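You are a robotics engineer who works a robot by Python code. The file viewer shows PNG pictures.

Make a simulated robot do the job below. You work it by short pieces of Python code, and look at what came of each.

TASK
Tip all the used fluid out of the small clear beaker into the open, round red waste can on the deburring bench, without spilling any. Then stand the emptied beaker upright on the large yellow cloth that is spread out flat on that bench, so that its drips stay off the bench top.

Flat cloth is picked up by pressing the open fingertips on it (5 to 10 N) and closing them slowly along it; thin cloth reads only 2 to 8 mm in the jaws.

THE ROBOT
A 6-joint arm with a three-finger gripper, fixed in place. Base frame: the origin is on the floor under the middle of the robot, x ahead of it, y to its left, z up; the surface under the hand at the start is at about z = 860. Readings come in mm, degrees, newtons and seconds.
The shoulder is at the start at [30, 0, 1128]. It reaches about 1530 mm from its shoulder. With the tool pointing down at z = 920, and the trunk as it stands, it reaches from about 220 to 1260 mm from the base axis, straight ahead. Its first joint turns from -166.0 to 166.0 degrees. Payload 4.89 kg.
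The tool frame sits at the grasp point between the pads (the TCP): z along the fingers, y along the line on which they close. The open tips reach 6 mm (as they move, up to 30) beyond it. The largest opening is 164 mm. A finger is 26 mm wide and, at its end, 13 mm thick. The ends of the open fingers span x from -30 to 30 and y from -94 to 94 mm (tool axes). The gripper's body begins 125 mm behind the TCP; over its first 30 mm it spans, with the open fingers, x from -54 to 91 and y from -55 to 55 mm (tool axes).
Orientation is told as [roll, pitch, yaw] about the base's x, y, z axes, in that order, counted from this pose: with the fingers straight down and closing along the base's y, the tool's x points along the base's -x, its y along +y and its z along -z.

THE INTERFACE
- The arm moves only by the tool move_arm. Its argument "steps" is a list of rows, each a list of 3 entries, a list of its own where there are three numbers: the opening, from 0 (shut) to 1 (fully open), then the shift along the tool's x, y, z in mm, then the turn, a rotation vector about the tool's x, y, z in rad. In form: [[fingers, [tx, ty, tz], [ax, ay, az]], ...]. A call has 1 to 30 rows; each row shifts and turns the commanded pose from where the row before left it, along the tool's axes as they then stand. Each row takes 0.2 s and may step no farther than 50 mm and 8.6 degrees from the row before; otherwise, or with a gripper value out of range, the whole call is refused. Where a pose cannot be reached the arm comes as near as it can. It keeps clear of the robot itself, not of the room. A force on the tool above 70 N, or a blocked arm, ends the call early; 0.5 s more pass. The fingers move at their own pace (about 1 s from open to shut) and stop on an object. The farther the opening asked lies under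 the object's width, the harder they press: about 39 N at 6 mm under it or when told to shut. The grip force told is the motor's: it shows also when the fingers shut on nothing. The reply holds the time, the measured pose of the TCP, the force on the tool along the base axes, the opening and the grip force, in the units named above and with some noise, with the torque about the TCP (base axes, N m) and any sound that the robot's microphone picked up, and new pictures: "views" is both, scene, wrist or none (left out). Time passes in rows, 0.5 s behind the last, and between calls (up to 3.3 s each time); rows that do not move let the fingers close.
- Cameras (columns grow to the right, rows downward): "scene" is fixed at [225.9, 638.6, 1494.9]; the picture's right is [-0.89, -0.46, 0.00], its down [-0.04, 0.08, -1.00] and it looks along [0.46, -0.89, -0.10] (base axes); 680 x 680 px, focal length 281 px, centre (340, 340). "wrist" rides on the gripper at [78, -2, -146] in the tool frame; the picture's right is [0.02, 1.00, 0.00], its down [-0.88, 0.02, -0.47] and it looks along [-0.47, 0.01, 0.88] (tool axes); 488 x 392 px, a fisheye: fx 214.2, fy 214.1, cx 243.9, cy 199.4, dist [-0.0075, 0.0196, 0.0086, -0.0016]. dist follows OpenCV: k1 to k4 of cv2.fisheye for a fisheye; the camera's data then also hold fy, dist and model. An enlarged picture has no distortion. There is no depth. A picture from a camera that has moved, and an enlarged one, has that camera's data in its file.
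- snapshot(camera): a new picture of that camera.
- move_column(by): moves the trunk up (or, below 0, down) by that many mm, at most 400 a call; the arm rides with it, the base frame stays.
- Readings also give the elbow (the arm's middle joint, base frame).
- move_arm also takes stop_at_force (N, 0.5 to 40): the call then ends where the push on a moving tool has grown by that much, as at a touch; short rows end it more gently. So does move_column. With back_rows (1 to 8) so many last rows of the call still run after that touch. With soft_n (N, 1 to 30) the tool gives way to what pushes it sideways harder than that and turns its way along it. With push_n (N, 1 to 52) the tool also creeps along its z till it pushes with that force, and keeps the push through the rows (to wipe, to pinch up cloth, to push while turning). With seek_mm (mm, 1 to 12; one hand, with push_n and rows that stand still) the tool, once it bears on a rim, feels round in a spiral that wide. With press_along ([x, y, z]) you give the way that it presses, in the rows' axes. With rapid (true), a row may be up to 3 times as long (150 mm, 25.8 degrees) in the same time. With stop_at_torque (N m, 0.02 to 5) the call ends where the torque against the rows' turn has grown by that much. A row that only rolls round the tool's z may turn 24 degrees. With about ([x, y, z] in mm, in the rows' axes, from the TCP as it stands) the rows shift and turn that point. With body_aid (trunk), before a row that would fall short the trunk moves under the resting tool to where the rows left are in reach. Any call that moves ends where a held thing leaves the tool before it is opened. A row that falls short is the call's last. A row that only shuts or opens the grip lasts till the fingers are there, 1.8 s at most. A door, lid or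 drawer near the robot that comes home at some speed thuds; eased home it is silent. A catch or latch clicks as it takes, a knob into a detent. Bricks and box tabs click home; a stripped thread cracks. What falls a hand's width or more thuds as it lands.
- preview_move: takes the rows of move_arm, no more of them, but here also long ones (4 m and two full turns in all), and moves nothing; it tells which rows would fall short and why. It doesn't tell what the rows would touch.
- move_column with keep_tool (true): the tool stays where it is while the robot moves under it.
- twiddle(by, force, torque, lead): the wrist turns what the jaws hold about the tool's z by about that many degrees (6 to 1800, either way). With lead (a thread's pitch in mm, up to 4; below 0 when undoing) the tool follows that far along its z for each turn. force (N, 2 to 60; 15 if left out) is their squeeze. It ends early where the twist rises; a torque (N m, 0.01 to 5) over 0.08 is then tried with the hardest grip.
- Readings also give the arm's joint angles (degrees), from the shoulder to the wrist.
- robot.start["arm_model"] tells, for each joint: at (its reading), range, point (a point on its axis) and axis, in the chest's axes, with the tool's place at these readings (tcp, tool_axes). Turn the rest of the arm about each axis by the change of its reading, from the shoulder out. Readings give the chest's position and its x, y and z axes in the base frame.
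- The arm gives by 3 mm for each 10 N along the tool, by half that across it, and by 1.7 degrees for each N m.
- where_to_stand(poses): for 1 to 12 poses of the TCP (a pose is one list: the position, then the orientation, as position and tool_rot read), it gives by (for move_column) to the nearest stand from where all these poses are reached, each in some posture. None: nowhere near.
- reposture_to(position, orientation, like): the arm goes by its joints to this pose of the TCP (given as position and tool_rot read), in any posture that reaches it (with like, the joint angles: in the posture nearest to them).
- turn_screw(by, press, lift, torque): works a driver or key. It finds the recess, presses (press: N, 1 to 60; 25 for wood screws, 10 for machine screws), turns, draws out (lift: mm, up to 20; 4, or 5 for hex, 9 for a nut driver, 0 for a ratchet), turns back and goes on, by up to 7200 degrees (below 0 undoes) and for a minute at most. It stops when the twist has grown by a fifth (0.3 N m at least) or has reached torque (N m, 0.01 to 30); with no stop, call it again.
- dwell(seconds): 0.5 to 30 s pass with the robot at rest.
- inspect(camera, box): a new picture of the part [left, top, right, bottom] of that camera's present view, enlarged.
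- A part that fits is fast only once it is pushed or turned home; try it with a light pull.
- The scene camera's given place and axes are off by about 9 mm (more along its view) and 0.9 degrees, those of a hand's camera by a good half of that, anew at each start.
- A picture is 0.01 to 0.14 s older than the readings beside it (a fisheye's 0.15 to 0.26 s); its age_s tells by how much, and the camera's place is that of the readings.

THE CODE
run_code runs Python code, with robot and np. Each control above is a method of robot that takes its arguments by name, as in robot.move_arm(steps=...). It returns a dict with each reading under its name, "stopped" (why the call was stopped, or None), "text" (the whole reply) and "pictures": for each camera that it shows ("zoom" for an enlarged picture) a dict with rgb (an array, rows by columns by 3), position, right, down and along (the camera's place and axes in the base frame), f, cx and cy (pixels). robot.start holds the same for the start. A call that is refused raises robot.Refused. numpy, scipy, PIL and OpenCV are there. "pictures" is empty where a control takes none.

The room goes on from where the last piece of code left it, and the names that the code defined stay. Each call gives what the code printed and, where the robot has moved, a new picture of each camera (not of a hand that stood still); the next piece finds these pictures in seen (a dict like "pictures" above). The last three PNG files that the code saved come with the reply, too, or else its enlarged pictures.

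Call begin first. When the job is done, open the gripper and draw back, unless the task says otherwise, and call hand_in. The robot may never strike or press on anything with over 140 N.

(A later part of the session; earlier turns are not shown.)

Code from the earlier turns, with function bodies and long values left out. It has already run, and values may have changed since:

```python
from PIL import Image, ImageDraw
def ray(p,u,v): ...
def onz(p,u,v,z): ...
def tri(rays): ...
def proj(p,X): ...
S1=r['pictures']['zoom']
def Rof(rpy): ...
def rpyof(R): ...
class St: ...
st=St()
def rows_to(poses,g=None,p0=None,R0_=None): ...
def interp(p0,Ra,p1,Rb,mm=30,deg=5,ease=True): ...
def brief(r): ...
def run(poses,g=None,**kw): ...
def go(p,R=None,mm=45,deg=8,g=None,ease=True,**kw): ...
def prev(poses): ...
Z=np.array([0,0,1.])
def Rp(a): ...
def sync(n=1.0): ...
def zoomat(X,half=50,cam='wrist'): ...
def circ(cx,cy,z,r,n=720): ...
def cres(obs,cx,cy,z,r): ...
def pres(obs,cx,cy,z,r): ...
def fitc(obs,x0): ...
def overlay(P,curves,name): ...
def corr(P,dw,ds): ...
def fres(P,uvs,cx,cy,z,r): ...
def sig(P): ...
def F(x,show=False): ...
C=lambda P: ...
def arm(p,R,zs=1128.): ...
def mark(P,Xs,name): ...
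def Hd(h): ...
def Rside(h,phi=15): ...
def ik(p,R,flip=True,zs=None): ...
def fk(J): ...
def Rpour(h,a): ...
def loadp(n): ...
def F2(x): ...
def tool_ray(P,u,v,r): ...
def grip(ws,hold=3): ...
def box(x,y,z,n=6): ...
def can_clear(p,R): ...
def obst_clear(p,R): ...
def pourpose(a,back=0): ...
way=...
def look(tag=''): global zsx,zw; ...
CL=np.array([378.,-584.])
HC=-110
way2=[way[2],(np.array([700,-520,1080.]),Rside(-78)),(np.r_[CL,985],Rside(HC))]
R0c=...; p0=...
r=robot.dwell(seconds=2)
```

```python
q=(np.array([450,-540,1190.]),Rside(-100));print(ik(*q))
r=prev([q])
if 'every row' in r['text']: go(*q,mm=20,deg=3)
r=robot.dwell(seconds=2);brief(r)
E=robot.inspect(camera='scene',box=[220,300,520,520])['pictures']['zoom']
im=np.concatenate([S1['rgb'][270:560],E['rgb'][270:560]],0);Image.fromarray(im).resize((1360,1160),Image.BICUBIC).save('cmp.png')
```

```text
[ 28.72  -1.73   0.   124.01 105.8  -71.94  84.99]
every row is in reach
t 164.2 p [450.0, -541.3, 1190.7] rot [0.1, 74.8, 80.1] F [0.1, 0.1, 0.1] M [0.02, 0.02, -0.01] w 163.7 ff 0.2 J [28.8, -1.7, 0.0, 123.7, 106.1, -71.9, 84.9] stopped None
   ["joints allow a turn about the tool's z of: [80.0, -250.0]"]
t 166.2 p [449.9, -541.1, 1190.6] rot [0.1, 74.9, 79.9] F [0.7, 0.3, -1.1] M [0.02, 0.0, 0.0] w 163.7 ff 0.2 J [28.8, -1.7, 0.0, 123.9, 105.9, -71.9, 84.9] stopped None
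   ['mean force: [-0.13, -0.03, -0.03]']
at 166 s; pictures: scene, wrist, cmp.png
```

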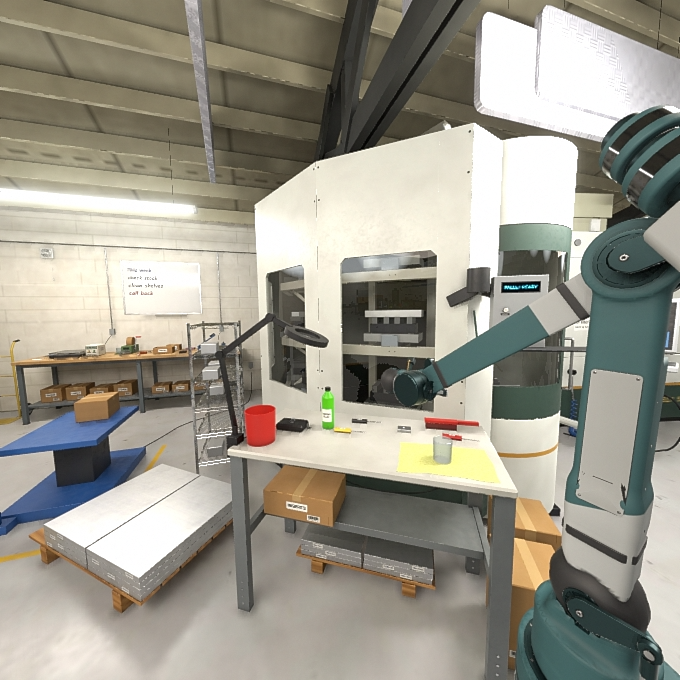

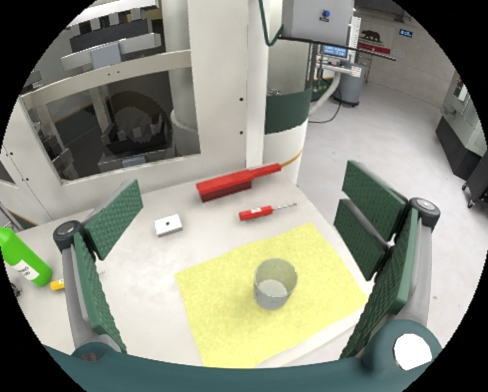

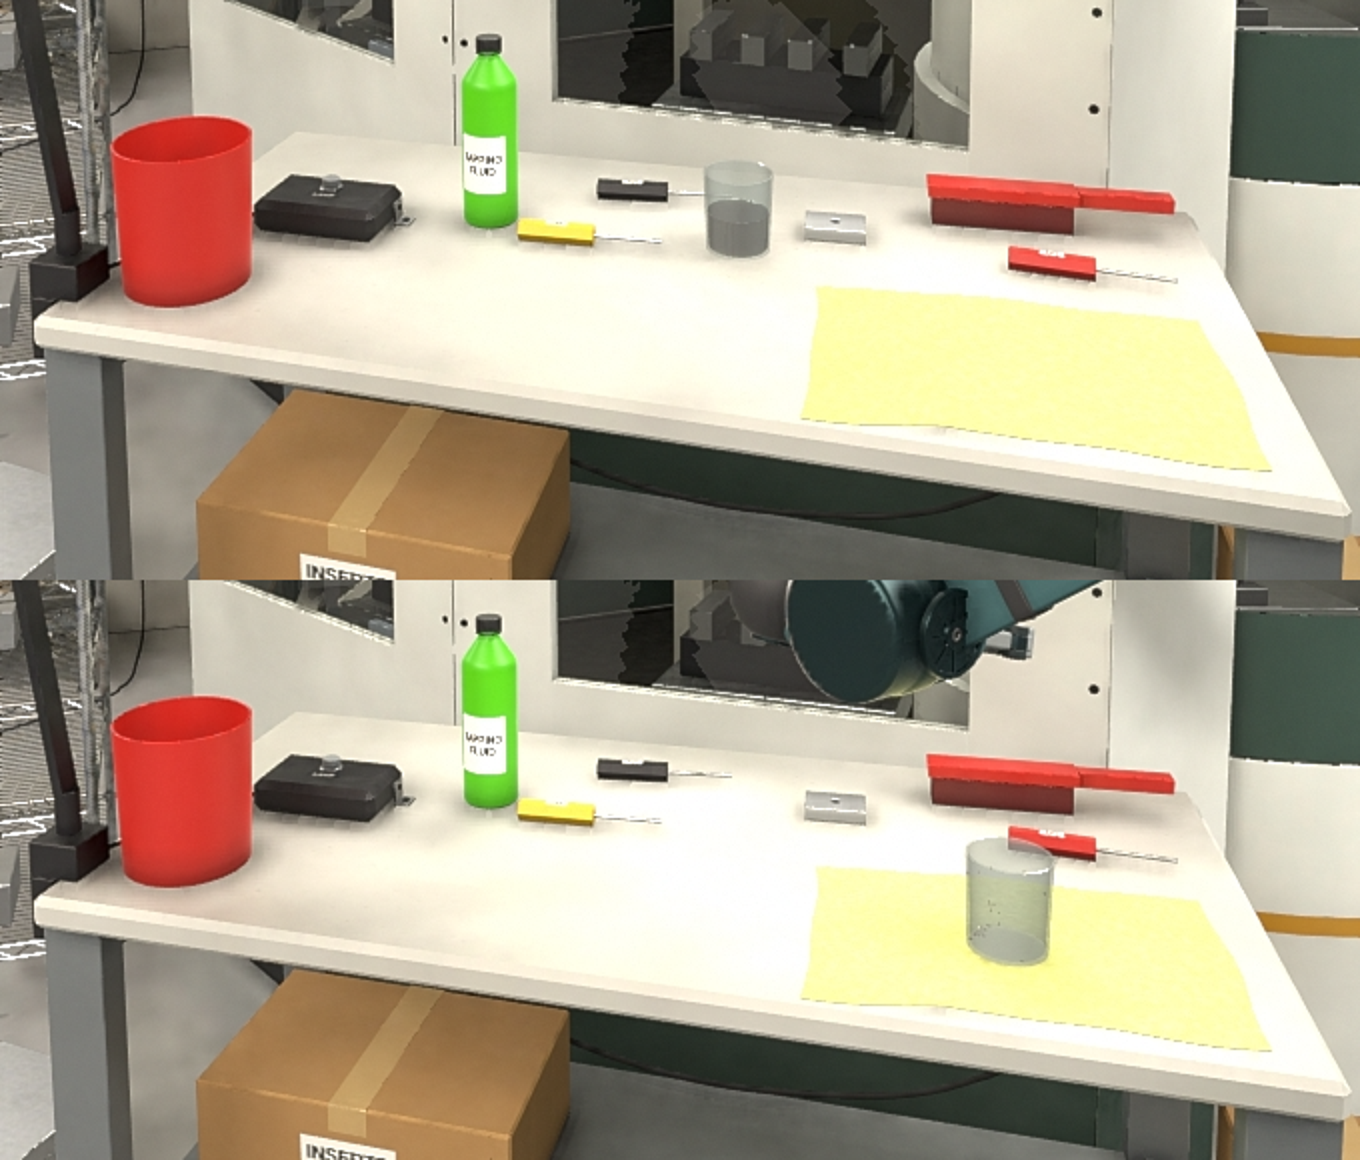

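Request:
hand_in()

```text
Handed in.
```

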